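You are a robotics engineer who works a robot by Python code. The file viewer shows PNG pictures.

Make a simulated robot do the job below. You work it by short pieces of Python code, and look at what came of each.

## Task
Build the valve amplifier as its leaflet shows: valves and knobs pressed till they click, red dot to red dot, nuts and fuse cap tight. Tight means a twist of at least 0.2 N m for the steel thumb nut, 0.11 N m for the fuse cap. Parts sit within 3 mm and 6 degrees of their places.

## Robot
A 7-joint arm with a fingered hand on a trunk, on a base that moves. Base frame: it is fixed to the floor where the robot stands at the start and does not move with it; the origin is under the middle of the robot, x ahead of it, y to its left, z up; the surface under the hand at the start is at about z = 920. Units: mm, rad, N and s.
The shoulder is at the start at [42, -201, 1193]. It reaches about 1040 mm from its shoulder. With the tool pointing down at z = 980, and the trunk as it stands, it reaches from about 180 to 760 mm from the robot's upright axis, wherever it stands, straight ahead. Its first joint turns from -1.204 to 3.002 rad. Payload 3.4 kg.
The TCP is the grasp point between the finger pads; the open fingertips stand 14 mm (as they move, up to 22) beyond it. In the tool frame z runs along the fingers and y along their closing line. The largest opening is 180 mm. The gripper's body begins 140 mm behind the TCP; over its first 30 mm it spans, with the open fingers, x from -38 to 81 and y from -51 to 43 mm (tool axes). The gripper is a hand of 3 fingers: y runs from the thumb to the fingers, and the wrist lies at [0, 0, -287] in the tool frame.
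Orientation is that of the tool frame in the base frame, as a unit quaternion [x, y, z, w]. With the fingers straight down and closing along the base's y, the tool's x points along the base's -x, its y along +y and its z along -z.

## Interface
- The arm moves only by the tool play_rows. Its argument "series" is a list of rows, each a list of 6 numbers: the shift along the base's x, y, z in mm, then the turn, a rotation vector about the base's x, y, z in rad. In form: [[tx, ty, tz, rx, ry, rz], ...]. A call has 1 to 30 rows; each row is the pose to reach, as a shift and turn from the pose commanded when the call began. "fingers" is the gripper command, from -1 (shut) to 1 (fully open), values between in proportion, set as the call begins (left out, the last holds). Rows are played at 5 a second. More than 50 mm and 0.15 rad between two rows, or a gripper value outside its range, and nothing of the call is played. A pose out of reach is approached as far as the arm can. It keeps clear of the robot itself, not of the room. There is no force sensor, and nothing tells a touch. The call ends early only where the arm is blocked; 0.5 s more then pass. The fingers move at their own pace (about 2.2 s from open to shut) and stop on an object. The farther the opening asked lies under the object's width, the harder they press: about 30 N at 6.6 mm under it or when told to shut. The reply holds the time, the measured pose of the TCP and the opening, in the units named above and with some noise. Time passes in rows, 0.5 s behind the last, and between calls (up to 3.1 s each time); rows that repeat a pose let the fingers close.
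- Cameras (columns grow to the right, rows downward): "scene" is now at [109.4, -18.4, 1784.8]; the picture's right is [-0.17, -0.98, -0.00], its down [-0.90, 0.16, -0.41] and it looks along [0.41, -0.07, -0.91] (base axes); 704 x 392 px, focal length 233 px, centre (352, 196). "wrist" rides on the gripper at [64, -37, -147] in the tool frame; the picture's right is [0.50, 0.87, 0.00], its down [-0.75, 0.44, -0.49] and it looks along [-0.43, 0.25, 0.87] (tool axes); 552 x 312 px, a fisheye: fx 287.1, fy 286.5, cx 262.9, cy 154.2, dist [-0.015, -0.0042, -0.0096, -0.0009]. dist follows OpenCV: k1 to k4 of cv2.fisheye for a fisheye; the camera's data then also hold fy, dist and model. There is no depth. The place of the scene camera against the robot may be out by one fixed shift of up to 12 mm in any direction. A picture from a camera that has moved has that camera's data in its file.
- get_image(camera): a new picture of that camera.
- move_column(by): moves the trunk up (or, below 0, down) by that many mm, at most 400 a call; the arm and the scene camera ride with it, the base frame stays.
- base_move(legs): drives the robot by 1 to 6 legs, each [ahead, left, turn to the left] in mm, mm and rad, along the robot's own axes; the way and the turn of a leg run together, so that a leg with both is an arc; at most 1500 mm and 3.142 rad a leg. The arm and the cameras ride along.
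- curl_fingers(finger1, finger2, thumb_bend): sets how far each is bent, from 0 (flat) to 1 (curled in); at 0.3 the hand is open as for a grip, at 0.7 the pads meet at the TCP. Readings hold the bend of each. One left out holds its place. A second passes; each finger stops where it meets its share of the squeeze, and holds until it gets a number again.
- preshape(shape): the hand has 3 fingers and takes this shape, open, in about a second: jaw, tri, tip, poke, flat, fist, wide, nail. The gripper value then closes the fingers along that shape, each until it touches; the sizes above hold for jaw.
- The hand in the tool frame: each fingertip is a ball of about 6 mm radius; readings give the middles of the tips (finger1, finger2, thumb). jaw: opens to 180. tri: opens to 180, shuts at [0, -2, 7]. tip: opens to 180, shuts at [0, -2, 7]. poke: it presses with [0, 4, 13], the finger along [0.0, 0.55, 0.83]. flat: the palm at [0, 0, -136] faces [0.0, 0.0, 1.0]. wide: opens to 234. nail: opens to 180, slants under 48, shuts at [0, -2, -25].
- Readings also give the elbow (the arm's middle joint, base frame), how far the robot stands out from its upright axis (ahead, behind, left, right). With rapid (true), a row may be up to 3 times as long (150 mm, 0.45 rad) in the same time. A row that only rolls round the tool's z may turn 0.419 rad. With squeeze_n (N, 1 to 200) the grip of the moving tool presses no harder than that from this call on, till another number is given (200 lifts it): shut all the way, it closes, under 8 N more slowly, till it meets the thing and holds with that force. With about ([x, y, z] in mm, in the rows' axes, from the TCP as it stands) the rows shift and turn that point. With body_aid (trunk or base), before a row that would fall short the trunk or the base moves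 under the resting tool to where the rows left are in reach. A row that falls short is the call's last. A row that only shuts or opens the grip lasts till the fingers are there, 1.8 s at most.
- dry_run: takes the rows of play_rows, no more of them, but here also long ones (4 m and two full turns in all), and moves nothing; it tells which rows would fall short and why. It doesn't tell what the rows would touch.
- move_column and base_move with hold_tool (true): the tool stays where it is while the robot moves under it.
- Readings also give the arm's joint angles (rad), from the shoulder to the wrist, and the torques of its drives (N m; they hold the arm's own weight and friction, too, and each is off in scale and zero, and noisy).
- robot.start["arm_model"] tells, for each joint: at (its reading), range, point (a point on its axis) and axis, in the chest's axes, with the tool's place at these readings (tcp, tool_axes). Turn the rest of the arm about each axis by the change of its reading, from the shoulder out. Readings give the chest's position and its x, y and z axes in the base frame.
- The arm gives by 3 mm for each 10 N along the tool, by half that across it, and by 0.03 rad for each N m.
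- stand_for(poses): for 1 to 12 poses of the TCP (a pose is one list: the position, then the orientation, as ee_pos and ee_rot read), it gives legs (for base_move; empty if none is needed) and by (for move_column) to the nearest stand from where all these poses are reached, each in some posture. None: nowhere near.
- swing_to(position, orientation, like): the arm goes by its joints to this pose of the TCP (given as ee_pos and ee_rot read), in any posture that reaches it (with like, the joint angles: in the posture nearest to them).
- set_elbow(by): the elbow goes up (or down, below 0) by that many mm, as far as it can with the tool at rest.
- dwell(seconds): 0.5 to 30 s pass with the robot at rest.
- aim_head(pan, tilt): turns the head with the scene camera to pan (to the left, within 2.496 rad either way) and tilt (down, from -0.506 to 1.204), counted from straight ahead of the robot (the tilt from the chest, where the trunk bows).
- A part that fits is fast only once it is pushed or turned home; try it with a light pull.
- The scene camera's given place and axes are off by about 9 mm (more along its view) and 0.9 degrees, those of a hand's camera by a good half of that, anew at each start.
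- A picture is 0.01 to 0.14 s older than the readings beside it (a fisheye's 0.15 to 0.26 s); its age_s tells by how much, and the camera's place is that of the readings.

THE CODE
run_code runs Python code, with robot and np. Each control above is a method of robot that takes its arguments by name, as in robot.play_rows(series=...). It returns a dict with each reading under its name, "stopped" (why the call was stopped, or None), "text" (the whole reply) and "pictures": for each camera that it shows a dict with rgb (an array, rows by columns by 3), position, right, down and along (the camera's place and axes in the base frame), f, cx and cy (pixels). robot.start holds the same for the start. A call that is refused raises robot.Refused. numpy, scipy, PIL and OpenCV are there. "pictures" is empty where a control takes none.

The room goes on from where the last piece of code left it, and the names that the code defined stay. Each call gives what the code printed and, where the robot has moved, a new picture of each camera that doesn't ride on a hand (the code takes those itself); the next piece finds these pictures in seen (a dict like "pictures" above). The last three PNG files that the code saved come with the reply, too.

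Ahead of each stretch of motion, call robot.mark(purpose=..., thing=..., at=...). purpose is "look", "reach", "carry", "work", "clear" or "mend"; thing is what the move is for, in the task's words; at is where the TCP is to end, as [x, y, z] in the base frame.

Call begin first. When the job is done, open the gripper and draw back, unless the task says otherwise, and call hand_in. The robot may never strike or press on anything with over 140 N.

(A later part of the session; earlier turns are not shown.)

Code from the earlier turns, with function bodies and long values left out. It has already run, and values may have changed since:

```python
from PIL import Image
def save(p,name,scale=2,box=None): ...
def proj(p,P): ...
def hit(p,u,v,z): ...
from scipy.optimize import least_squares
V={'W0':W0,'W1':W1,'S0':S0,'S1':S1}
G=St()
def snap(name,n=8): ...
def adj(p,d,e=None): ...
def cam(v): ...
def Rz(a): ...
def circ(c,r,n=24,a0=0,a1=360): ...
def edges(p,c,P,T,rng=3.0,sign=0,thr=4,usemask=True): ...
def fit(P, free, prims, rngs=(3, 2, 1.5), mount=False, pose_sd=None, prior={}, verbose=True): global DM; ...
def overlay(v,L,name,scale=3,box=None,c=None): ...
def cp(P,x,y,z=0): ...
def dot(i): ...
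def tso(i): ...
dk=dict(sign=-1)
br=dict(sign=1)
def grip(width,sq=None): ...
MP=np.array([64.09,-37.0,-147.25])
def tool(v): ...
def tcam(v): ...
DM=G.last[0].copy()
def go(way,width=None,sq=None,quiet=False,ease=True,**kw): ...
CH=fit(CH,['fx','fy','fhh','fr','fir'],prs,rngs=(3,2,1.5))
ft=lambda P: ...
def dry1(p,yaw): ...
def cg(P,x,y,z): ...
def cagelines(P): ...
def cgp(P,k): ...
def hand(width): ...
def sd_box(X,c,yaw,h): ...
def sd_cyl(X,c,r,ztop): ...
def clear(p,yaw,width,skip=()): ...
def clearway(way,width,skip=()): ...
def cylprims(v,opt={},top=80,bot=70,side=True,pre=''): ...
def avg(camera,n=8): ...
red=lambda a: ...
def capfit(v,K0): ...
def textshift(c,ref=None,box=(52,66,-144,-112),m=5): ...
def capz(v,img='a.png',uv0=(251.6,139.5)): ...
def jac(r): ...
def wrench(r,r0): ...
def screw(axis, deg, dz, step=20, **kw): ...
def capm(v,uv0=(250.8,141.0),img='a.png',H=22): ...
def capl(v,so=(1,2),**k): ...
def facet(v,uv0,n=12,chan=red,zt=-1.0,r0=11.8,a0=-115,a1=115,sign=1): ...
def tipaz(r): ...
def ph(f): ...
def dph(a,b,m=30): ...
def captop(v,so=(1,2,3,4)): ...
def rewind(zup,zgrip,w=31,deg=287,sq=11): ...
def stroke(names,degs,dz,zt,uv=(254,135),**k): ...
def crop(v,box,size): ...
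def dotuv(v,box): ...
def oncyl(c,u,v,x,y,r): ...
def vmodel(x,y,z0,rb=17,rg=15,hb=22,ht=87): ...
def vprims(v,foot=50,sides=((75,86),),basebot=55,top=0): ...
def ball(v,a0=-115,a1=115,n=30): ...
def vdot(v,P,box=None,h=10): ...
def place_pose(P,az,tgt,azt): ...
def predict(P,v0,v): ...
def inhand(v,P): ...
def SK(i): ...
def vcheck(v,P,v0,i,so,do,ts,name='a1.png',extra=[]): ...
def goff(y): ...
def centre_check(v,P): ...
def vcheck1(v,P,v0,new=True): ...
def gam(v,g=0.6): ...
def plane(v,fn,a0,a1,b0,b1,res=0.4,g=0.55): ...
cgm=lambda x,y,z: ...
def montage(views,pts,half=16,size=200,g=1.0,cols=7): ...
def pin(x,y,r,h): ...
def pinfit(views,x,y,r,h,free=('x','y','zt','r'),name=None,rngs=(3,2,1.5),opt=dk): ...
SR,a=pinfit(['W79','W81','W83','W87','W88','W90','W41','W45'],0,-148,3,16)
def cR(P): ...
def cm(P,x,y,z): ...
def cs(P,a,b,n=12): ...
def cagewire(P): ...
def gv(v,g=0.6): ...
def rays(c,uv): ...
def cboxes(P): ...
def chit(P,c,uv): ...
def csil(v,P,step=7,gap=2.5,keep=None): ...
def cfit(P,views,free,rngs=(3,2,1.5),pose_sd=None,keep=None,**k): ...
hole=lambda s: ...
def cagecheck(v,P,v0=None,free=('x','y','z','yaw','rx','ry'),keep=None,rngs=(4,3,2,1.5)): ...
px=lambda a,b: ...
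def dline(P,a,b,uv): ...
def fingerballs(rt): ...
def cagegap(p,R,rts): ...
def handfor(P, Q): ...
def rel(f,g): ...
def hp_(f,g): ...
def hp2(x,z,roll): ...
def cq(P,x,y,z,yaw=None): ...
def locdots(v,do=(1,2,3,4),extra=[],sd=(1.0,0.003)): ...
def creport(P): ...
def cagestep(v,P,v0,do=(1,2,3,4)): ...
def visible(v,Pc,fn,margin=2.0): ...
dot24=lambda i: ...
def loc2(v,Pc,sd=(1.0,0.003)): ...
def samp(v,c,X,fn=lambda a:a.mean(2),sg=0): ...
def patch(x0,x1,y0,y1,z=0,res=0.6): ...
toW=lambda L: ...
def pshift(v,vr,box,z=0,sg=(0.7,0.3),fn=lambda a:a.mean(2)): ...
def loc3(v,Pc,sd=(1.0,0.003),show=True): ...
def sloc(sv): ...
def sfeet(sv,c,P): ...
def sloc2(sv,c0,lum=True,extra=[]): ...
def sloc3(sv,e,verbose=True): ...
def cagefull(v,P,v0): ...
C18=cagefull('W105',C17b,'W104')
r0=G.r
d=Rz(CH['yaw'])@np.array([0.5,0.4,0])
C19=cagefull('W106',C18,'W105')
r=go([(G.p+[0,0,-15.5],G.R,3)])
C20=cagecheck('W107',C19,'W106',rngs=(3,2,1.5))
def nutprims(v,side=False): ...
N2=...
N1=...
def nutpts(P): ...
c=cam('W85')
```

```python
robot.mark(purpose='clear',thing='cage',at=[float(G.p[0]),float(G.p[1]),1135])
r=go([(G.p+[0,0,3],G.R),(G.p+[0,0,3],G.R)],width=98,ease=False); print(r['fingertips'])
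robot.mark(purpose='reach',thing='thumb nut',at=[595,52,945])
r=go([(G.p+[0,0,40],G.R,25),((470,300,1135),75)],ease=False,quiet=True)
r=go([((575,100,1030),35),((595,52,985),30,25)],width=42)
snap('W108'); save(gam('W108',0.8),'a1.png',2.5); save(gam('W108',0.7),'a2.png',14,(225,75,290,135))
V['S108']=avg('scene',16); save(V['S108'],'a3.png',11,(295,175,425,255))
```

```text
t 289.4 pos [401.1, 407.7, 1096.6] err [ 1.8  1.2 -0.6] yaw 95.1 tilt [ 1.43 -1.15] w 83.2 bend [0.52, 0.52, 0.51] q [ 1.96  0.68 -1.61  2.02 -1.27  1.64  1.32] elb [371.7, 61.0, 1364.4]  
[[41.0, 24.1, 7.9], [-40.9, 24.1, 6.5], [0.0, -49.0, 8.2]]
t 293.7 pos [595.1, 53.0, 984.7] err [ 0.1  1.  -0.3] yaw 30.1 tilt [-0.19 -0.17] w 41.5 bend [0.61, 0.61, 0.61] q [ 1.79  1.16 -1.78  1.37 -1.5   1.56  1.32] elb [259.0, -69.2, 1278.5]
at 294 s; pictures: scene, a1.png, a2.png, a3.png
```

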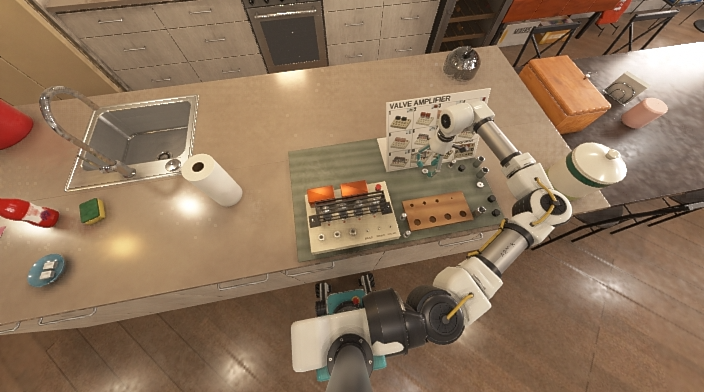

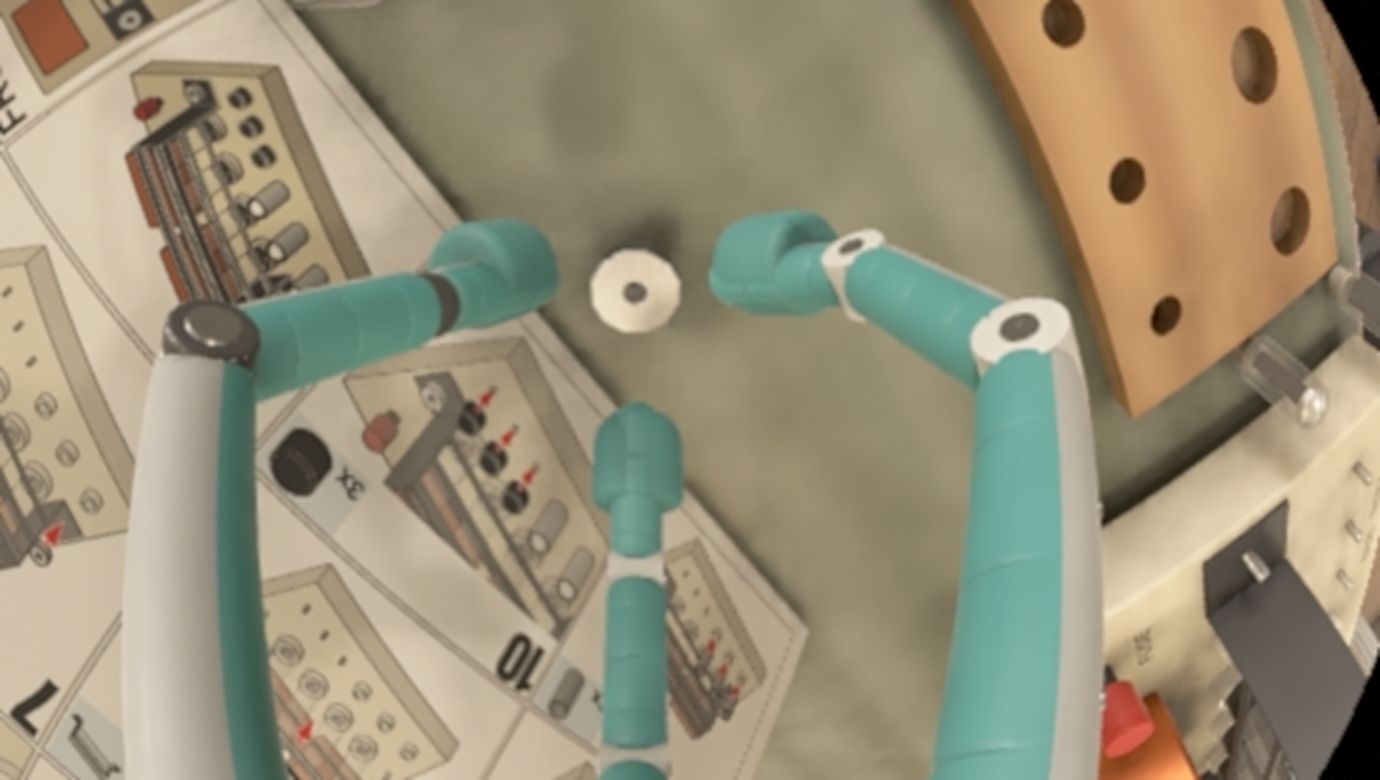

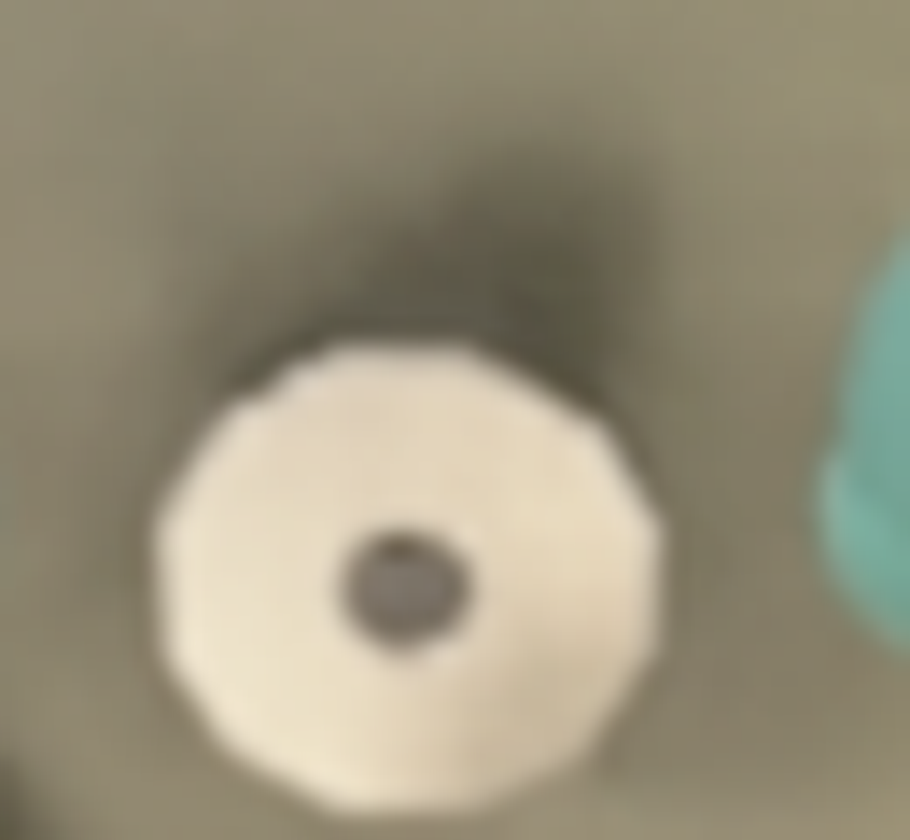

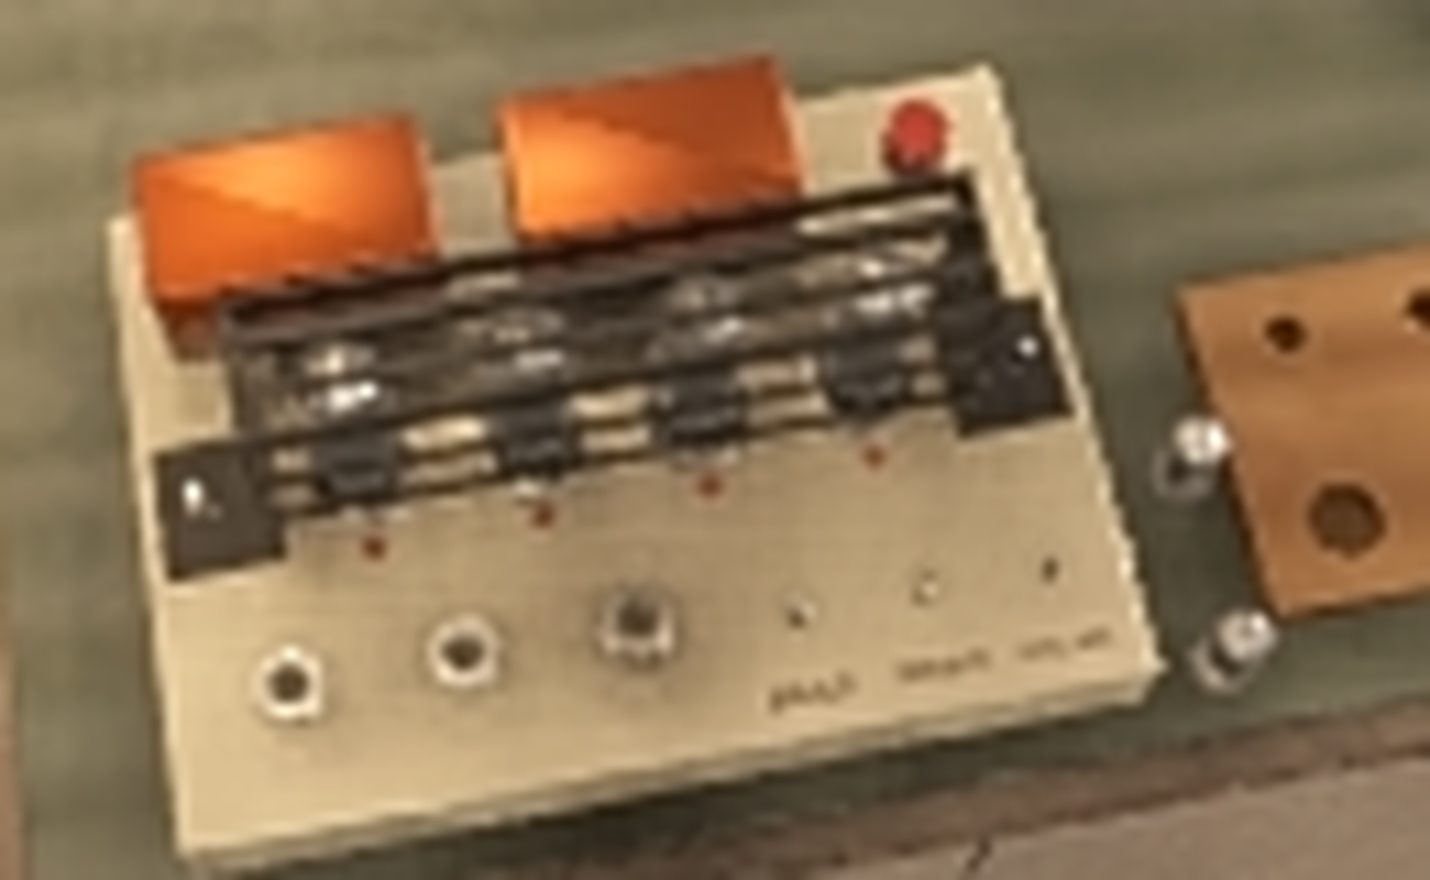

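```python
v='W108'
N1=fit(dict(N1),['x','y','r','rh'],nutprims(v),rngs=(4,2,1.5)); print(tool(v)[0])
N1b=fit(dict(N1),['x','y','zt','r','rh'],[q for w in (v,'W85','W69','W59') for q in nutprims(w)],rngs=(4,2,1.5),pose_sd=(0.8,0.003))
Image.fromarray(np.hstack([crop('W108',(150,140,200,185),(500,450)),crop('W108',(60,15,105,60),(450,450)),crop('W108',(0,195,45,240),(450,450))])).save('a1.png')
save(gam('W69',0.9),'a2.png',5,(0,170,300,312))
save(gam('W108',0.6),'a3.png',8,(470,180,552,290))
```

```text
n 44 med|res| px 0.13 cost 8 x=595.95(0.05) y=51.89(0.06) r=12.56(0.05) rh=3.23(0.07)
[593.0952047   50.23373169 985.243103  ]
n 176 med|res| px 0.14 cost 32 x=596.71(0.93) y=53.21(0.74) zt=942.28(1.43) r=12.76(0.08) rh=3.01(0.07)
W108 [ 0.0974  0.2842  0.3213  0.0011 -0.0006  0.0001]
W59 [ 0.0359  0.029  -0.4662  0.0034  0.0014  0.0002]
W69 [ 0.0467 -0.0405 -0.0527 -0.0005  0.0013 -0.0002]
W85 [-0.1851 -0.2731  0.164  -0.0008  0.0002 -0.0003]
at 294 s; pictures: a1.png, a2.png, a3.png
```

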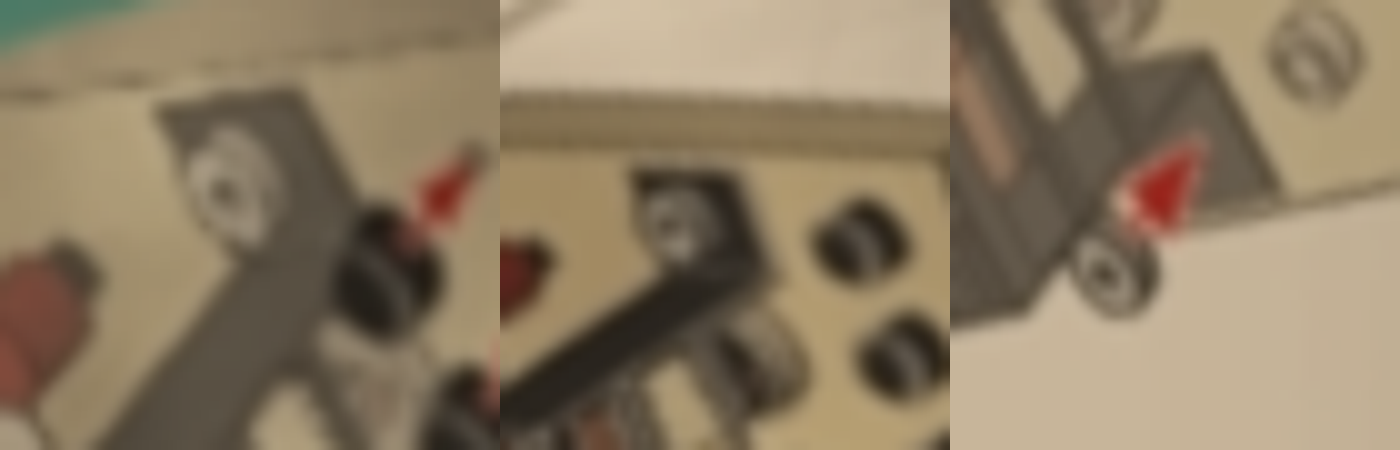

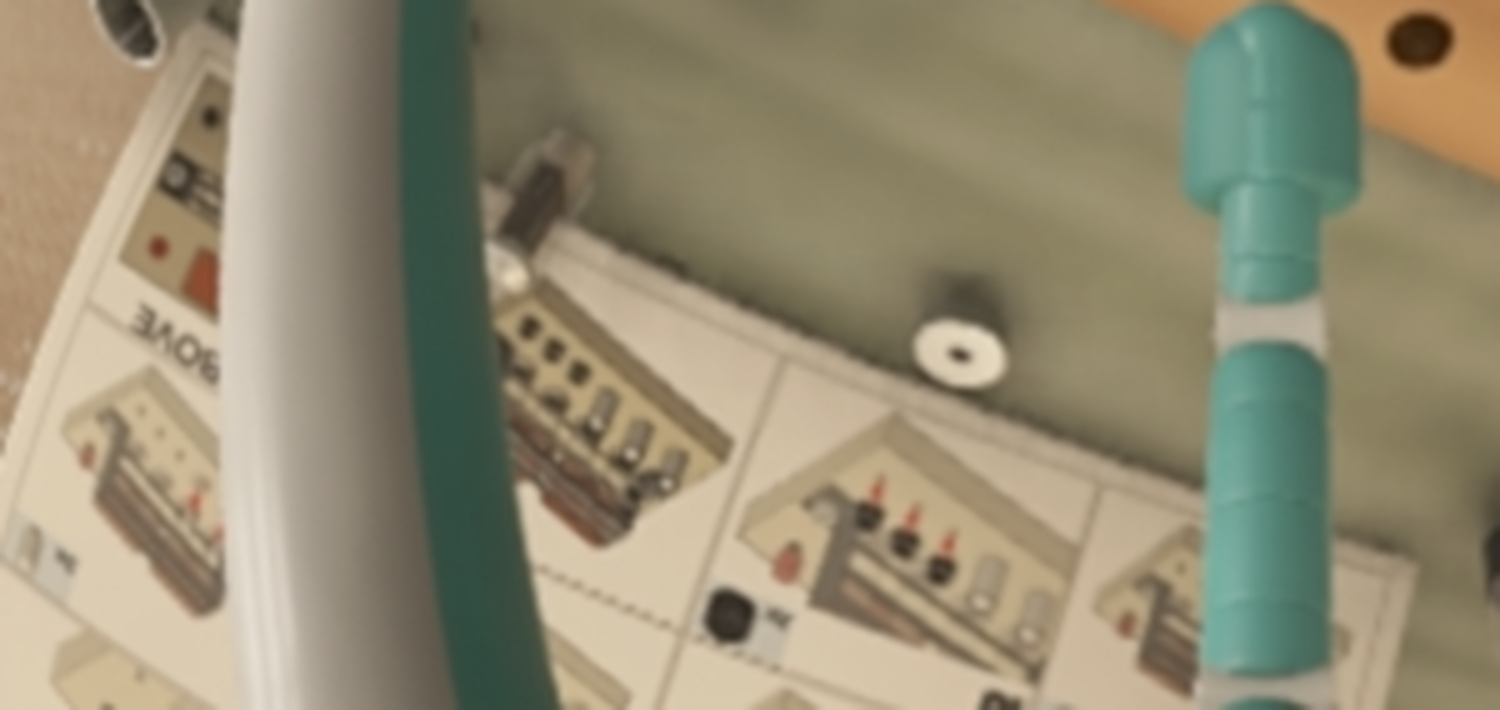

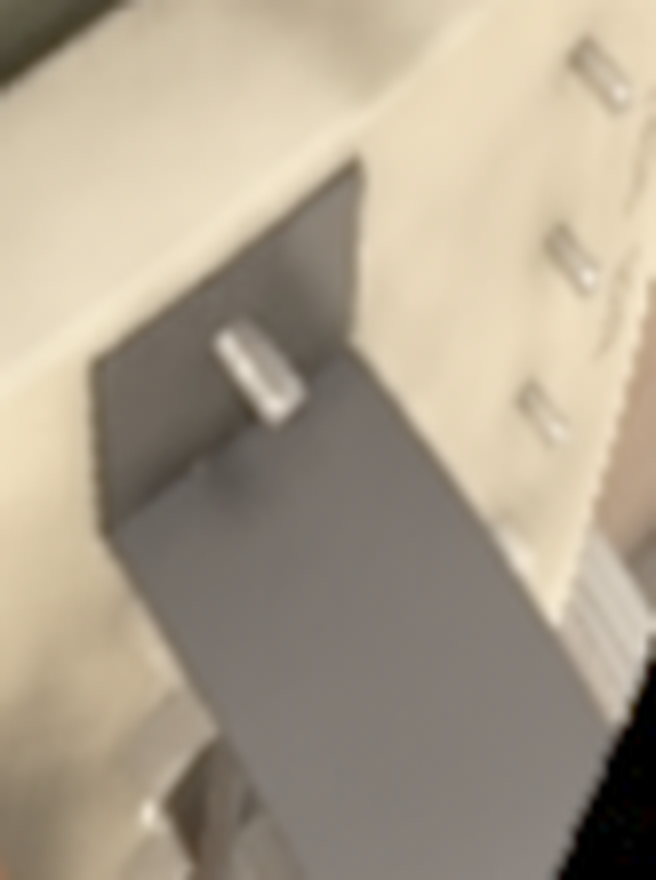

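```python
for w in ('W108','W85','W61','W78','W86'):
    T,R=tool(w); c=cam(w); print(w,proj(c,np.array([T,T+R.apply([0,0,42])])).round(1).ravel(),V[w]['mount'].round(1),(R.inv().apply(c['position']-T)).round(1))
tc=tcam('W108'); print(proj(tc,np.array([[0,0,0.],[0,0,2.5],[0,0,42]])).round(1)); print(DM,MP)
print(hit(cam('W108'),254.1,117,943.3))
```

```text
W108 [254.6 138.1 256.  112. ] [  67.5  -38.7 -147.6] [  64.5  -32.1 -147.2]
W85 [254.6 138.1 256.  112. ] [  65.2  -40.  -146.8] [  64.5  -32.1 -147.2]
W61 [254.6 138.1 256.  112. ] [  65.7  -37.2 -148.1] [  64.5  -32.1 -147.2]
W78 [254.6 138.1 256.  112. ] [  63.7  -37.6 -147.7] [  64.5  -32.1 -147.2]
W86 [254.6 138.1 256.  112. ] [  62.6  -38.8 -146.3] [  64.5  -32.1 -147.2]
[[254.6 138.1]
 [254.7 136.2]
 [256.  112. ]]
[4.45133234 1.79935707 1.06131208 0.00306377 0.00158801 0.00229803] [  64.09  -37.   -147.25]
[596.09735878  52.80477807 943.3       ]
at 294 s; pictures: none, as the robot has not moved
```

```python
p=G.p+[2.8,2.3,0]; p[2]=945.5
r=go([(p+[0,0,16],G.R,24),(p,G.R,8)],width=38)
def nutin(v,zt,r=12.65):
    if v not in V: snap(v)
    c=cam(v); T,R=tool(v); x,y=T[:2]
    P=fit(dict(x=x,y=y,zt=zt,r=r,rh=3.2),['x','y','r'],nutprims(v),rngs=(8,4,2,1.5))
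    print('nut in tool frame',R.inv().apply([P['x']-T[0],P['y']-T[1],zt-T[2]]).round(2)); overlay(v,[q[1](P) for q in nutprims(v)],'a1.png',7,(190,75,325,200)); return P
r=grip(8,14); print(r['fingertips'])
NP=nutin('W109',943.3)
```

```text
t 294.9 pos [597.8, 55.4, 944.7] err [ 0.   1.1 -0.8] yaw 30.1 tilt [-0.08 -0.14] w 37.2 bend [0.62, 0.62, 0.62] q [ 1.72  1.15 -1.79  1.36 -1.51  1.48  1.32] elb [261.7, -68.8, 1268.2]  
t 295.7 pos [598.0, 55.6, 944.8] err [ 0.2  1.3 -0.7] yaw 30.1 tilt [-0.08 -0.14] w 19.1 bend [0.65, 0.66, 0.66] q [ 1.72  1.15 -1.79  1.36 -1.51  1.48  1.32] elb [261.7, -68.8, 1268.2]  
[[15.3, 9.4, 7.7], [-13.3, 8.0, 7.4], [0.4, -14.9, 7.8]]
n 39 med|res| px 0.15 cost 10 x=595.78(0.05) y=53.61(0.05) r=12.53(0.05)
nut in tool frame [ 1.04 -0.84  0.73]
at 296 s; pictures: scene, a1.png
```

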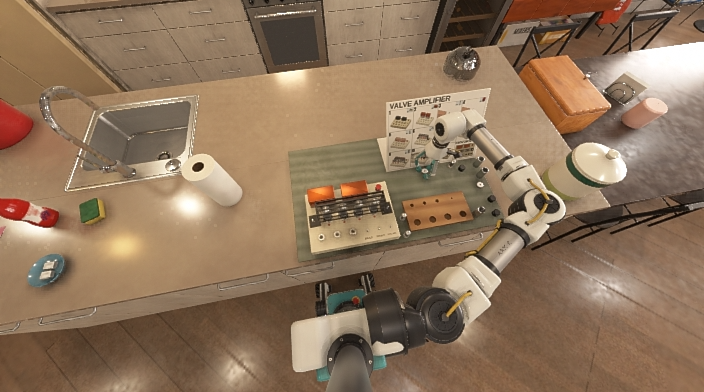

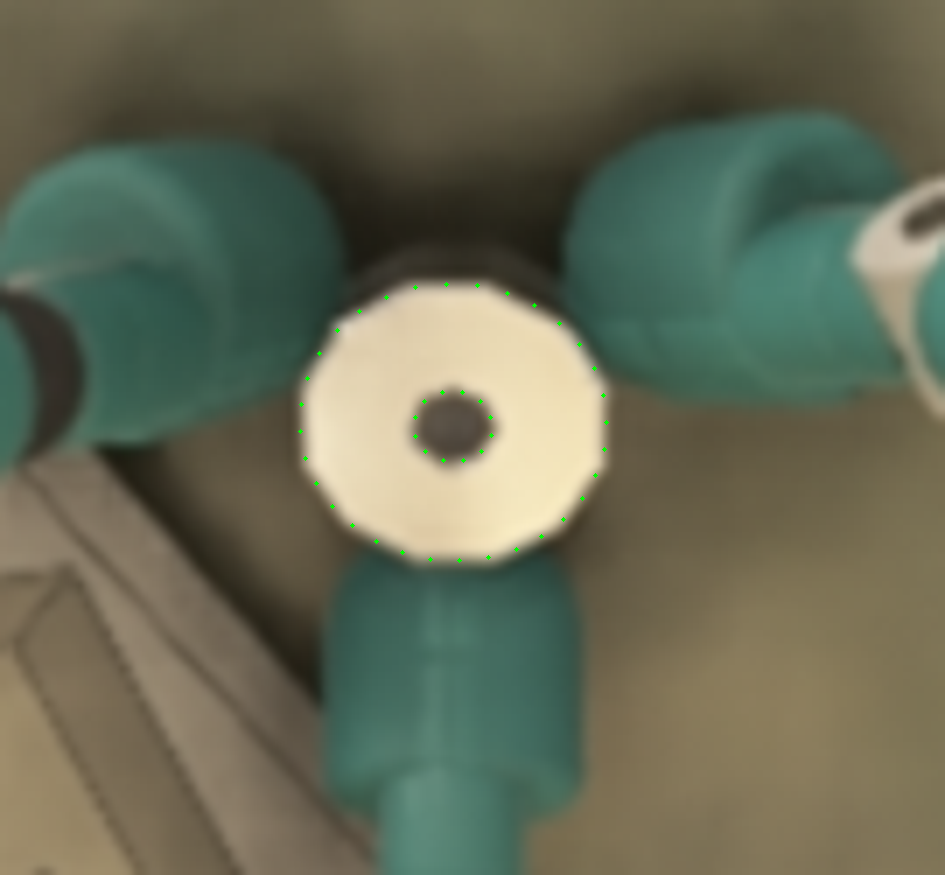

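```python
robot.mark(purpose='carry',thing='thumb nut',at=[424,260.4,1000])
pp=cp(CH,0,-147.3-24,0); pp[2]=1016; pp+=[-0.5,-1,0]
r=go([(G.p+[0,0,10],G.R,10),(G.p+[-12,8,45],28,38),((470,190,1030),10),(pp,5,25)]); print(r['fingertips'])
snap('W110'); save(gam('W110',0.7),'a2.png',2.5)
v='W110'; T,R=tool(v); NP=nutin(v,T[2]-0.73)
```

```text
t 298.6 pos [426.6, 238.3, 1017.1] err [1.1 2.8 1.1] yaw 5.3 tilt [-0.1  -0.23] w 20.8 bend [0.65, 0.66, 0.66] q [ 1.9   1.16 -1.76  2.08 -1.44  1.59  2.46] elb [252.1, -65.1, 1298.5]  
[[15.3, 9.4, 7.7], [-12.8, 7.5, 7.6], [-0.1, -13.2, 5.7]]
n 37 med|res| px 0.24 cost 16 x=425.22(0.06) y=237.49(0.06) r=12.50(0.06)
nut in tool frame [1.05 1.06 0.73]
at 299 s; pictures: scene, a2.png, a1.png
```

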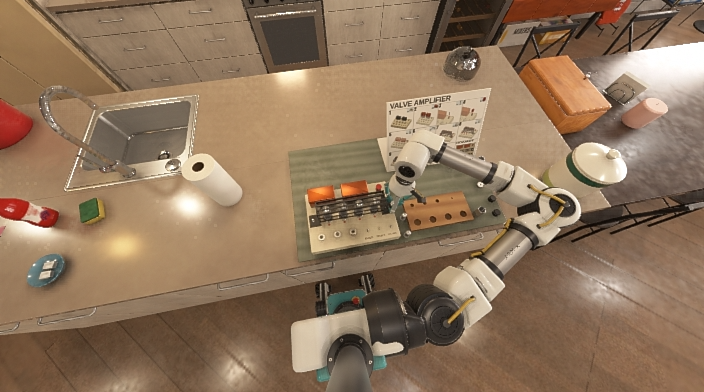

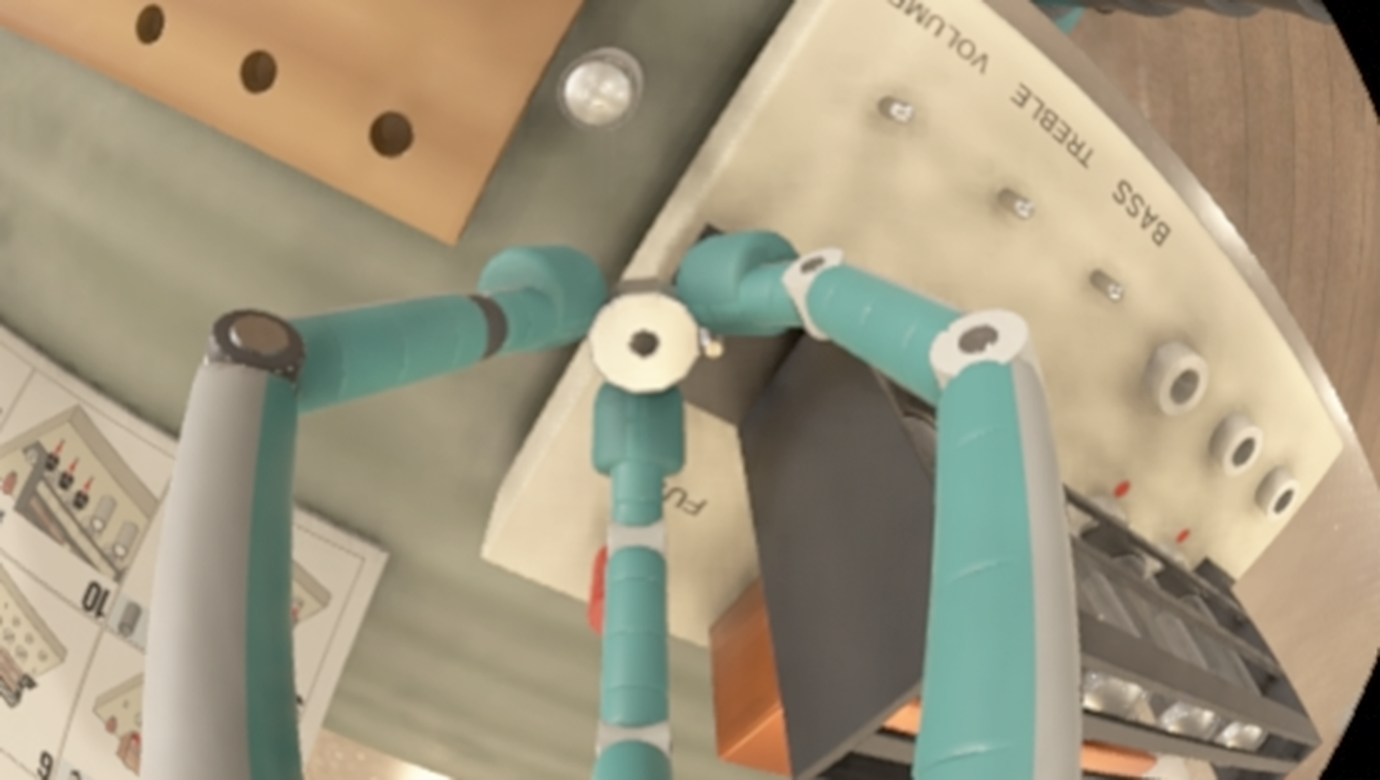

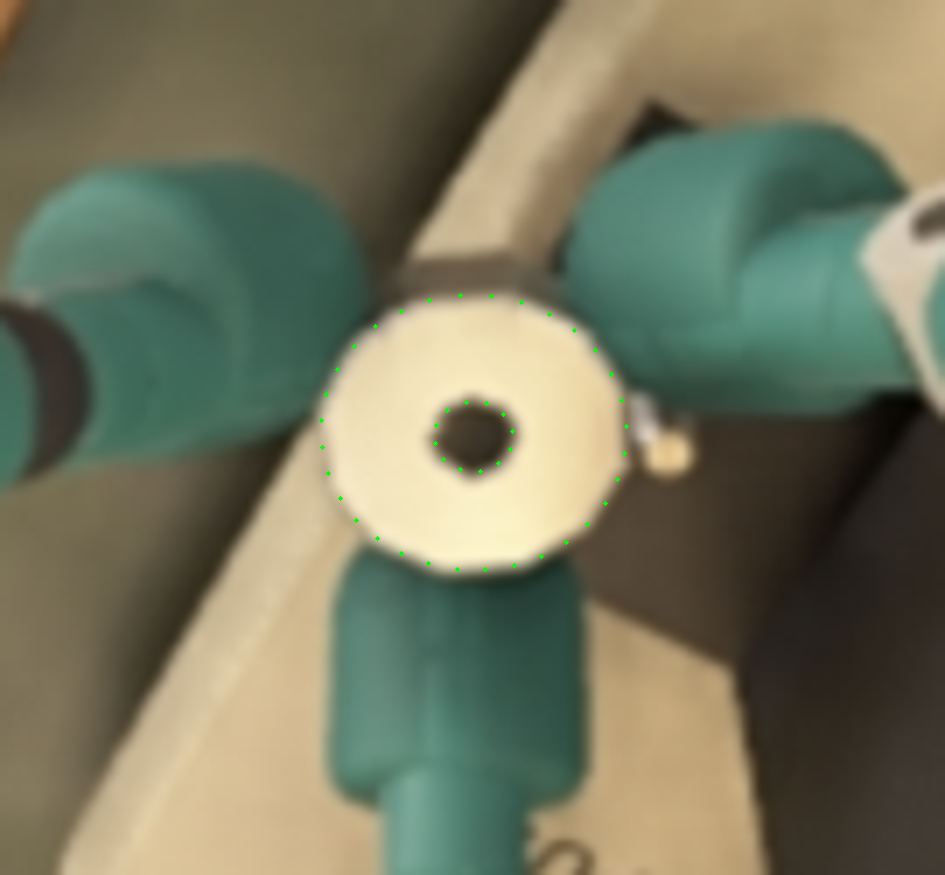

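```python
WORDS=dict(B=(-110,-99,-68,-35),T=(-110,-98,-116,-77),V=(-110,-98,-150,-120),SS=(-110,-99,-67,-52))
def ploc(v,refs,sd=(0.8,0.0025),extra=None,sg=(0.5,0.3),verbose=True):
    # refs: list of (ref view, box, z); iterates shifts -> camera correction
    V[v]['E']=V[v].get('E',np.zeros(6))
    for it in range(2):
        c=cam(v); X=[];U=[]
        for vr,bx,z in refs:
            d=pshift(v,vr,bx,z,sg=sg); m=np.array([(bx[0]+bx[1])/2,(bx[2]+bx[3])/2,z]); X.append(toW(m)); U.append(proj(c,toW(m+[d[0],d[1],0])[None])[0])
        X=np.array(X);U=np.array(U); M=[]
        for fn,o in (extra or []):
            Xe,T=fn(CH); M.append((Xe,)+edges(V[v],c,Xe,T,rng=2.5 if it==0 else 1.5,**o))
        f=lambda e:np.r_[(proj(adj(V[v],DM,e),X)-U).ravel()/0.15 if len(X) else [],np.concatenate([[0]]+[((proj(adj(V[v],DM,e),Xe)-m)*n).sum(1)[ok]/0.5 for Xe,m,n,ok in M]),e[:3]/sd[0],e[3:]/sd[1]]
        s=least_squares(f,V[v]['E'],loss='soft_l1',x_scale=[1,1,1,.003,.003,.003]); V[v]['E']=s.x
    if verbose: print('ploc',v,s.x.round(4),'res',(s.fun[:2*len(X)]*.15).round(2))
ploc('W110',[('W103',WORDS[k],0) for k in ('SS','T','V')],extra=[(tso(1),dk),(tso(2),dk),(dot(3),dk),(dot(4),dk)])
c=cam('W110'); st=hit(c,668/7+190-.5,452/7+75-.5,995.8); print('stud top',st.round(2),SR['x'],SR['y'])
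zc=c['position'][2]-147.2; NP=nutin('W110',zc-0.73); print(NP, 'reading z',G.r['ee_pos'][2],'cam z',zc)
overlay('W110',[pin(0.1,-147.25,3,17),tso(1)(CH),tso(2)(CH),dot(3)(CH)]+[cs(C20,(x,-122,2.4),(x,-122,121),12) for x in (-24.7,24.7)],'a2.png',4,(230,0,530,260))
```

```text
ploc W110 [-0.0229  0.4297  0.0304 -0.      0.0001  0.0017] res [ 0.08  0.26 -0.06 -0.05 -0.02  0.02]
stud top [424.57 259.42 995.8 ] 423.9855401967706 260.43096211183416
n 37 med|res| px 0.24 cost 16 x=425.09(0.06) y=238.00(0.06) r=12.49(0.06)
nut in tool frame [1.14 1.58 0.61]
{'x': np.float64(425.08533548746874), 'y': np.float64(237.99613698717656), 'zt': np.float64(1017.3476756035898), 'r': np.float64(12.488025397280577), 'rh': 3.2} reading z 1017.1 cam z 1018.0776756035898
at 299 s; pictures: a1.png, a2.png
```

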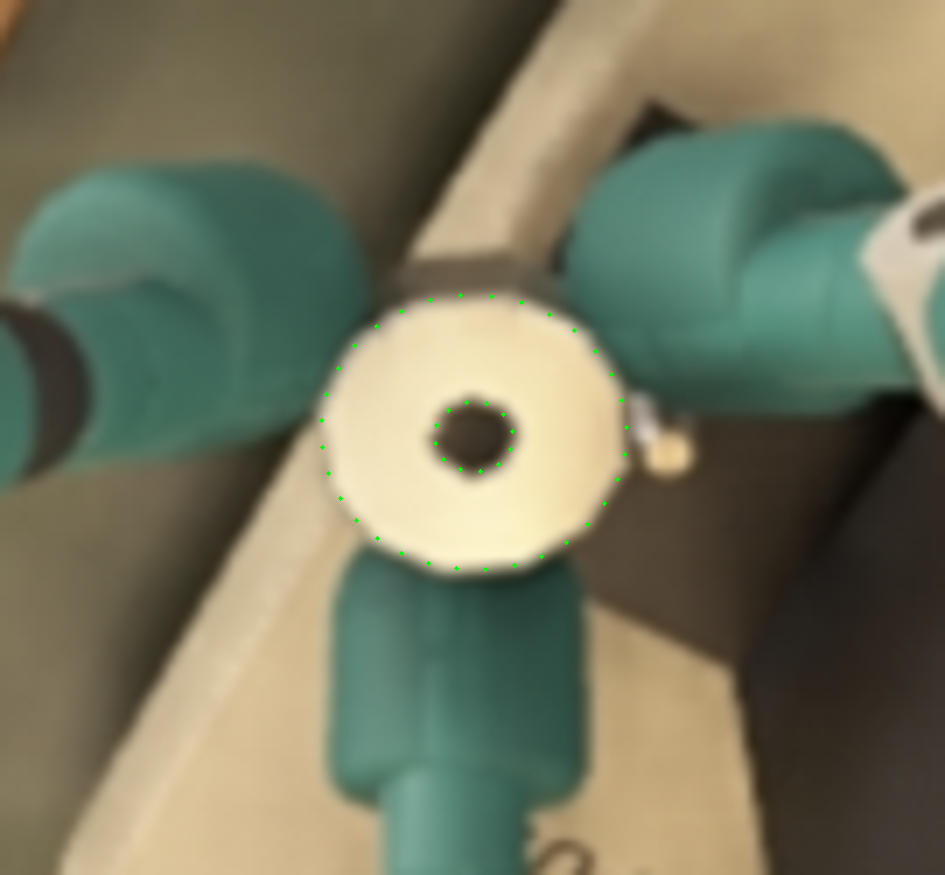

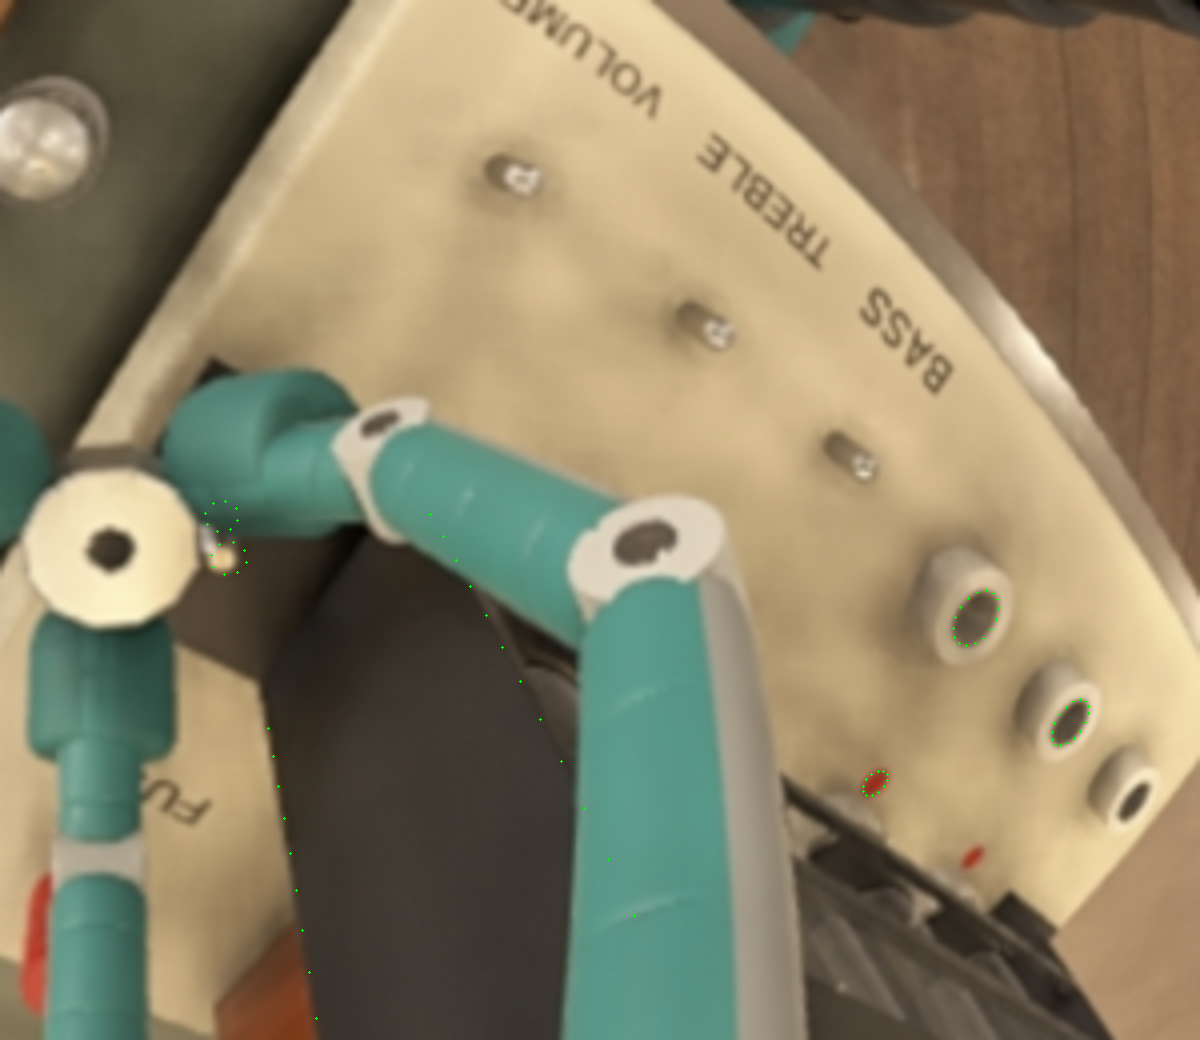

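```python
TS=np.array([424.5,259.55])
r0=G.r
r=go([(G.p+[TS[0]-NP['x'],TS[1]-NP['y'],-4.5],G.R,8)]); print(r['fingertips'])
def nutstep(v,refs,TS,dz=0.73,extra=None):
    snap(v); ploc(v,refs,extra=extra); zc=cam(v)['position'][2]-147.2; P=nutin(v,zc-dz); print('nut minus stud',np.round([P['x']-TS[0],P['y']-TS[1]],2),'top z %.1f'%P['zt']); return P
REF_R=[('W110',WORDS[k],0) for k in ('B','T')]+[('W110',(-110,-98,-138,-120),0),('W110',(-84,-70,-146,-132),8),('W110',(-84,-70,-101,-87),8)]
NP=nutstep('W111',REF_R[:2]+REF_R[3:],TS); save(gam('W111',0.7),'a2.png',2.5)
```

```text
t 299.9 pos [426.0, 256.7, 1012.1] err [ 1.1 -0.3  0.6] yaw 5.3 tilt [ 0.01 -0.23] w 20.5 bend [0.65, 0.66, 0.66] q [ 1.88  1.11 -1.76  2.09 -1.44  1.57  2.51] elb [270.9, -58.8, 1303.9]  
[[15.3, 9.4, 7.7], [-12.9, 9.1, 6.9], [-0.1, -13.2, 5.7]]
ploc W111 [ 0.1145 -0.1929 -0.1832 -0.0013 -0.0012  0.001 ] res [-0.07 -0.02 -0.06 -0.02 -0.03 -0.01  0.34  0.06]
n 38 med|res| px 0.19 cost 12 x=424.17(0.06) y=258.31(0.05) r=12.59(0.05)
nut in tool frame [1.09 0.56 0.81]
nut minus stud [-0.33 -1.24] top z 1013.1
at 300 s; pictures: scene, a1.png, a2.png
```

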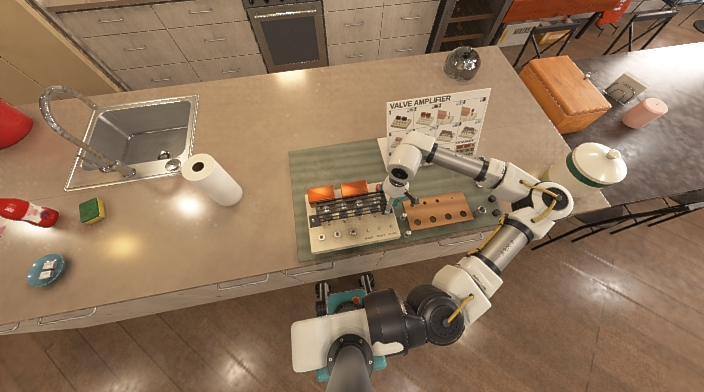

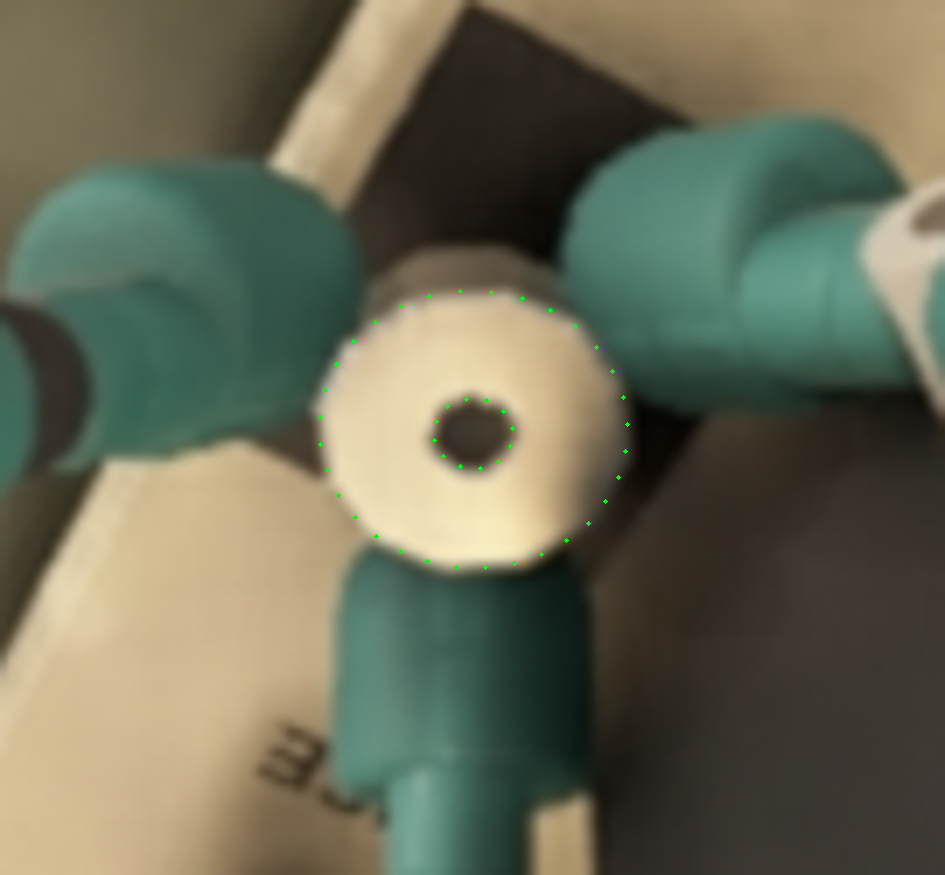

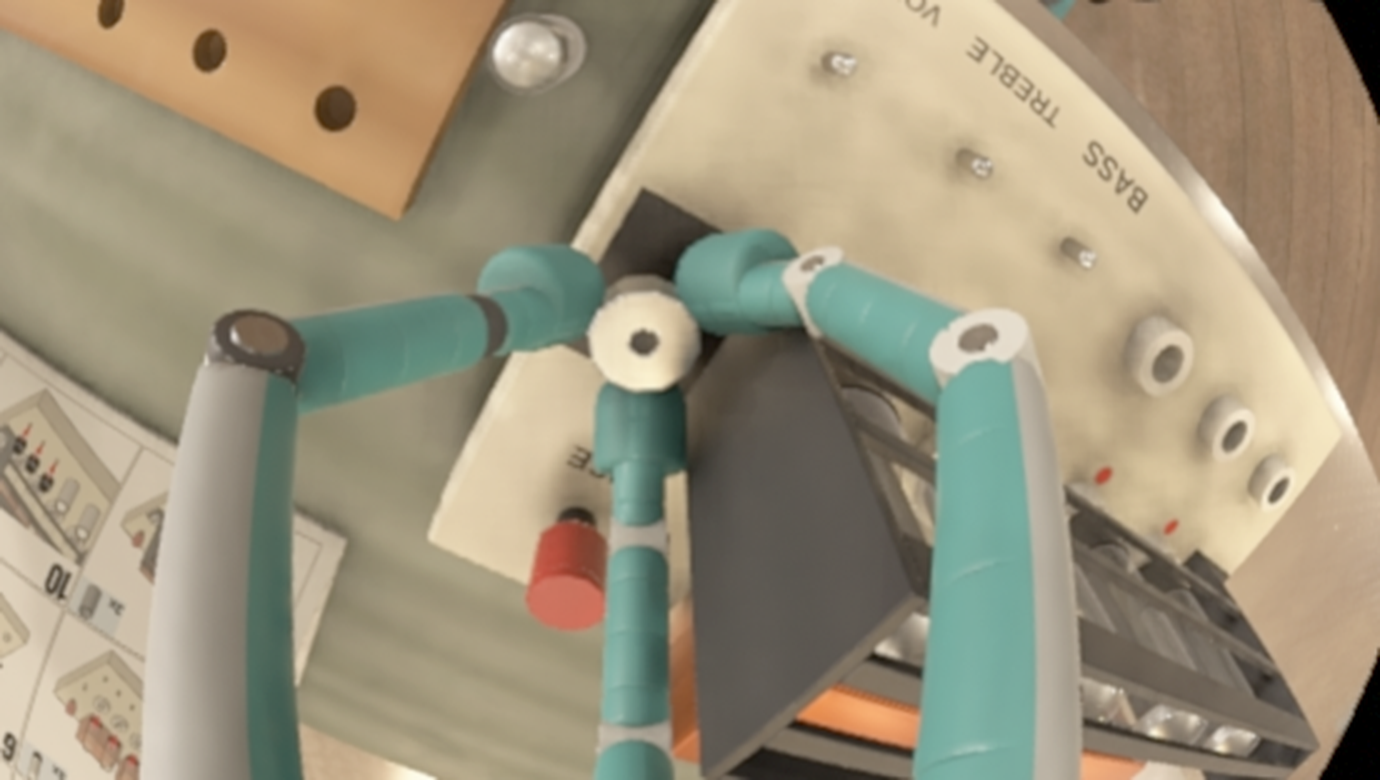

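```python
r0=G.r
r=go([(G.p+[0.2,0.9,-1.5],G.R),(G.p+[0.2,0.9,-7],G.R,2)]); print(r['fingertips'],wrench(r,r0))
RR=REF_R[:2]+REF_R[3:]
NP=nutstep('W112',RR,TS)
```

```text
t 301.7 pos [425.6, 259.0, 1004.5] err [0.5 1.1 0. ] yaw 5.3 tilt [-0.1  -0.23] w 21.0 bend [0.65, 0.66, 0.66] q [ 1.87  1.1  -1.76  2.09 -1.45  1.56  2.52] elb [274.0, -57.5, 1296.3]  
[[15.3, 9.4, 7.7], [-12.5, 7.4, 7.1], [-0.1, -14.9, 6.8]] (array([ 0.8, -0.6, -0.8]), array([-0.48, -0.57,  0.1 ]))
ploc W112 [  5.4019 -25.3607  51.7797   0.0011   0.0001   0.    ] res [  4.52   2.46   0.13  -0.35  -0.1    7.86 -23.22  -7.38]
n 6 med|res| px 0.55 cost 12 x=421.50(0.85) y=271.29(0.67) r=22.26(0.64)
nut in tool frame [ -0.14  13.11 -51.3 ]
nut minus stud [-3.   11.74] top z 1056.3
at 302 s; pictures: scene, a1.png
```

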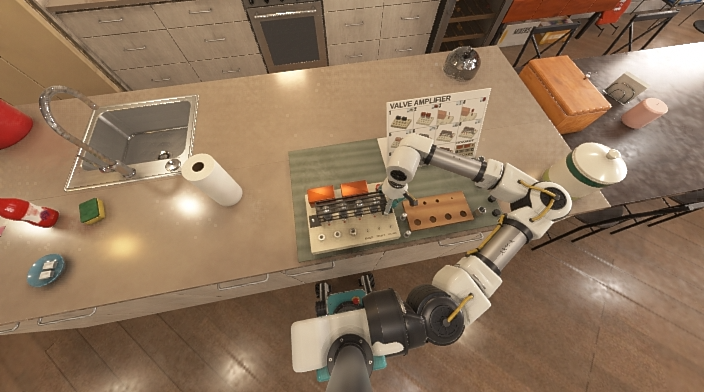

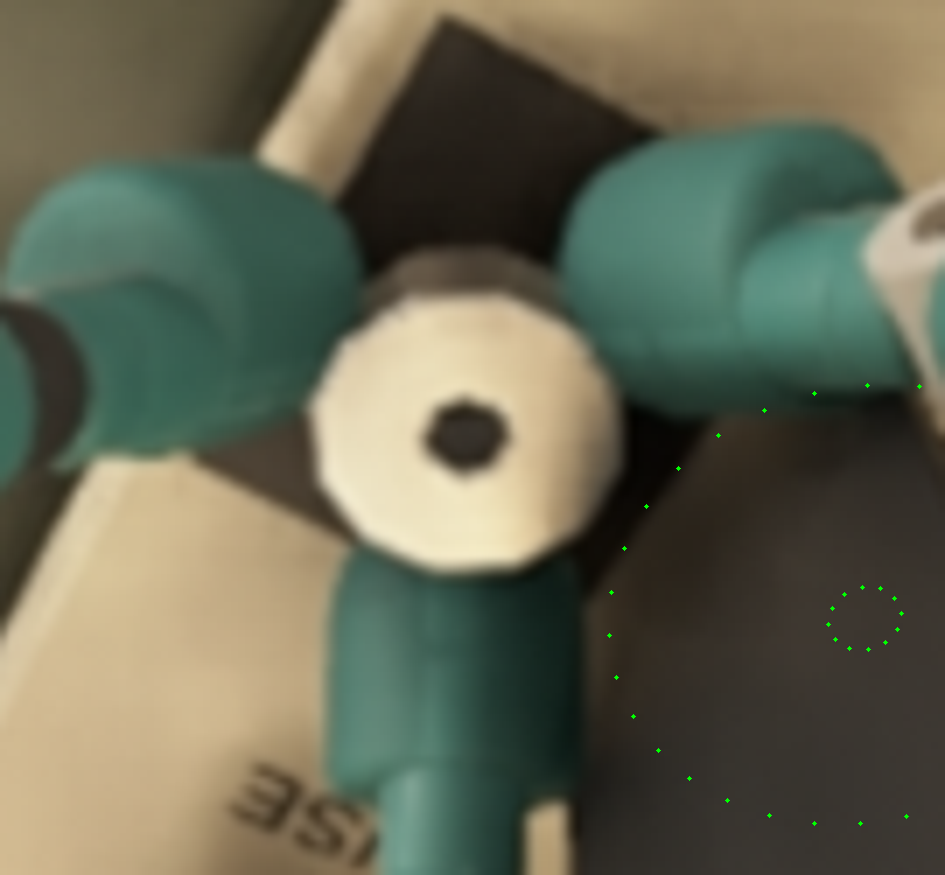

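```python
RR=[('W110',WORDS[k],0) for k in ('B','T')]
def nutstep(v,refs,TS,dz=0.73,extra=None):
    if v not in V: snap(v)
    V[v].pop('E',None); ploc(v,refs,extra=extra); zc=cam(v)['position'][2]-147.2; P=nutin(v,zc-dz); print('nut minus stud',np.round([P['x']-TS[0],P['y']-TS[1]],2),'top z %.1f'%P['zt']); return P
NP=nutstep('W112',RR,TS)
r=go([(G.p+[0,0,-5],G.R,2)]); print(r['fingertips'],wrench(r,r0))
NP=nutstep('W113',RR,TS)
```

```text
ploc W112 [ 0.0772  0.9565 -0.0695  0.0013 -0.0001  0.0073] res [ 0.11 -0.48 -0.07  0.66]
n 38 med|res| px 0.17 cost 10 x=421.45(0.05) y=260.02(0.05) r=12.61(0.05)
nut in tool frame [0.9  2.12 0.6 ]
nut minus stud [-3.05  0.47] top z 1004.4
t 303.4 pos [425.8, 258.4, 1000.5] err [0.7 0.5 1. ] yaw 5.2 tilt [-0.1  -0.23] w 20.5 bend [0.65, 0.66, 0.66] q [ 1.86  1.11 -1.77  2.09 -1.46  1.55  2.52] elb [273.5, -61.4, 1297.9]  
[[15.3, 9.4, 7.7], [-12.4, 6.8, 6.2], [-0.1, -14.9, 6.8]] (array([ 0.5, -0. ,  1.1]), array([-0.06, -0.13,  0.1 ]))
ploc W113 [ 0.5616  0.124   0.2383  0.0007 -0.0006 -0.0007] res [ 0.02  0.03 -0.02 -0.02]
n 35 med|res| px 0.20 cost 17 x=424.14(0.06) y=259.29(0.06) r=12.70(0.05)
nut in tool frame [0.44 0.52 0.36]
nut minus stud [-0.36 -0.26] top z 1000.7
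at 303 s; pictures: scene, a1.png
```

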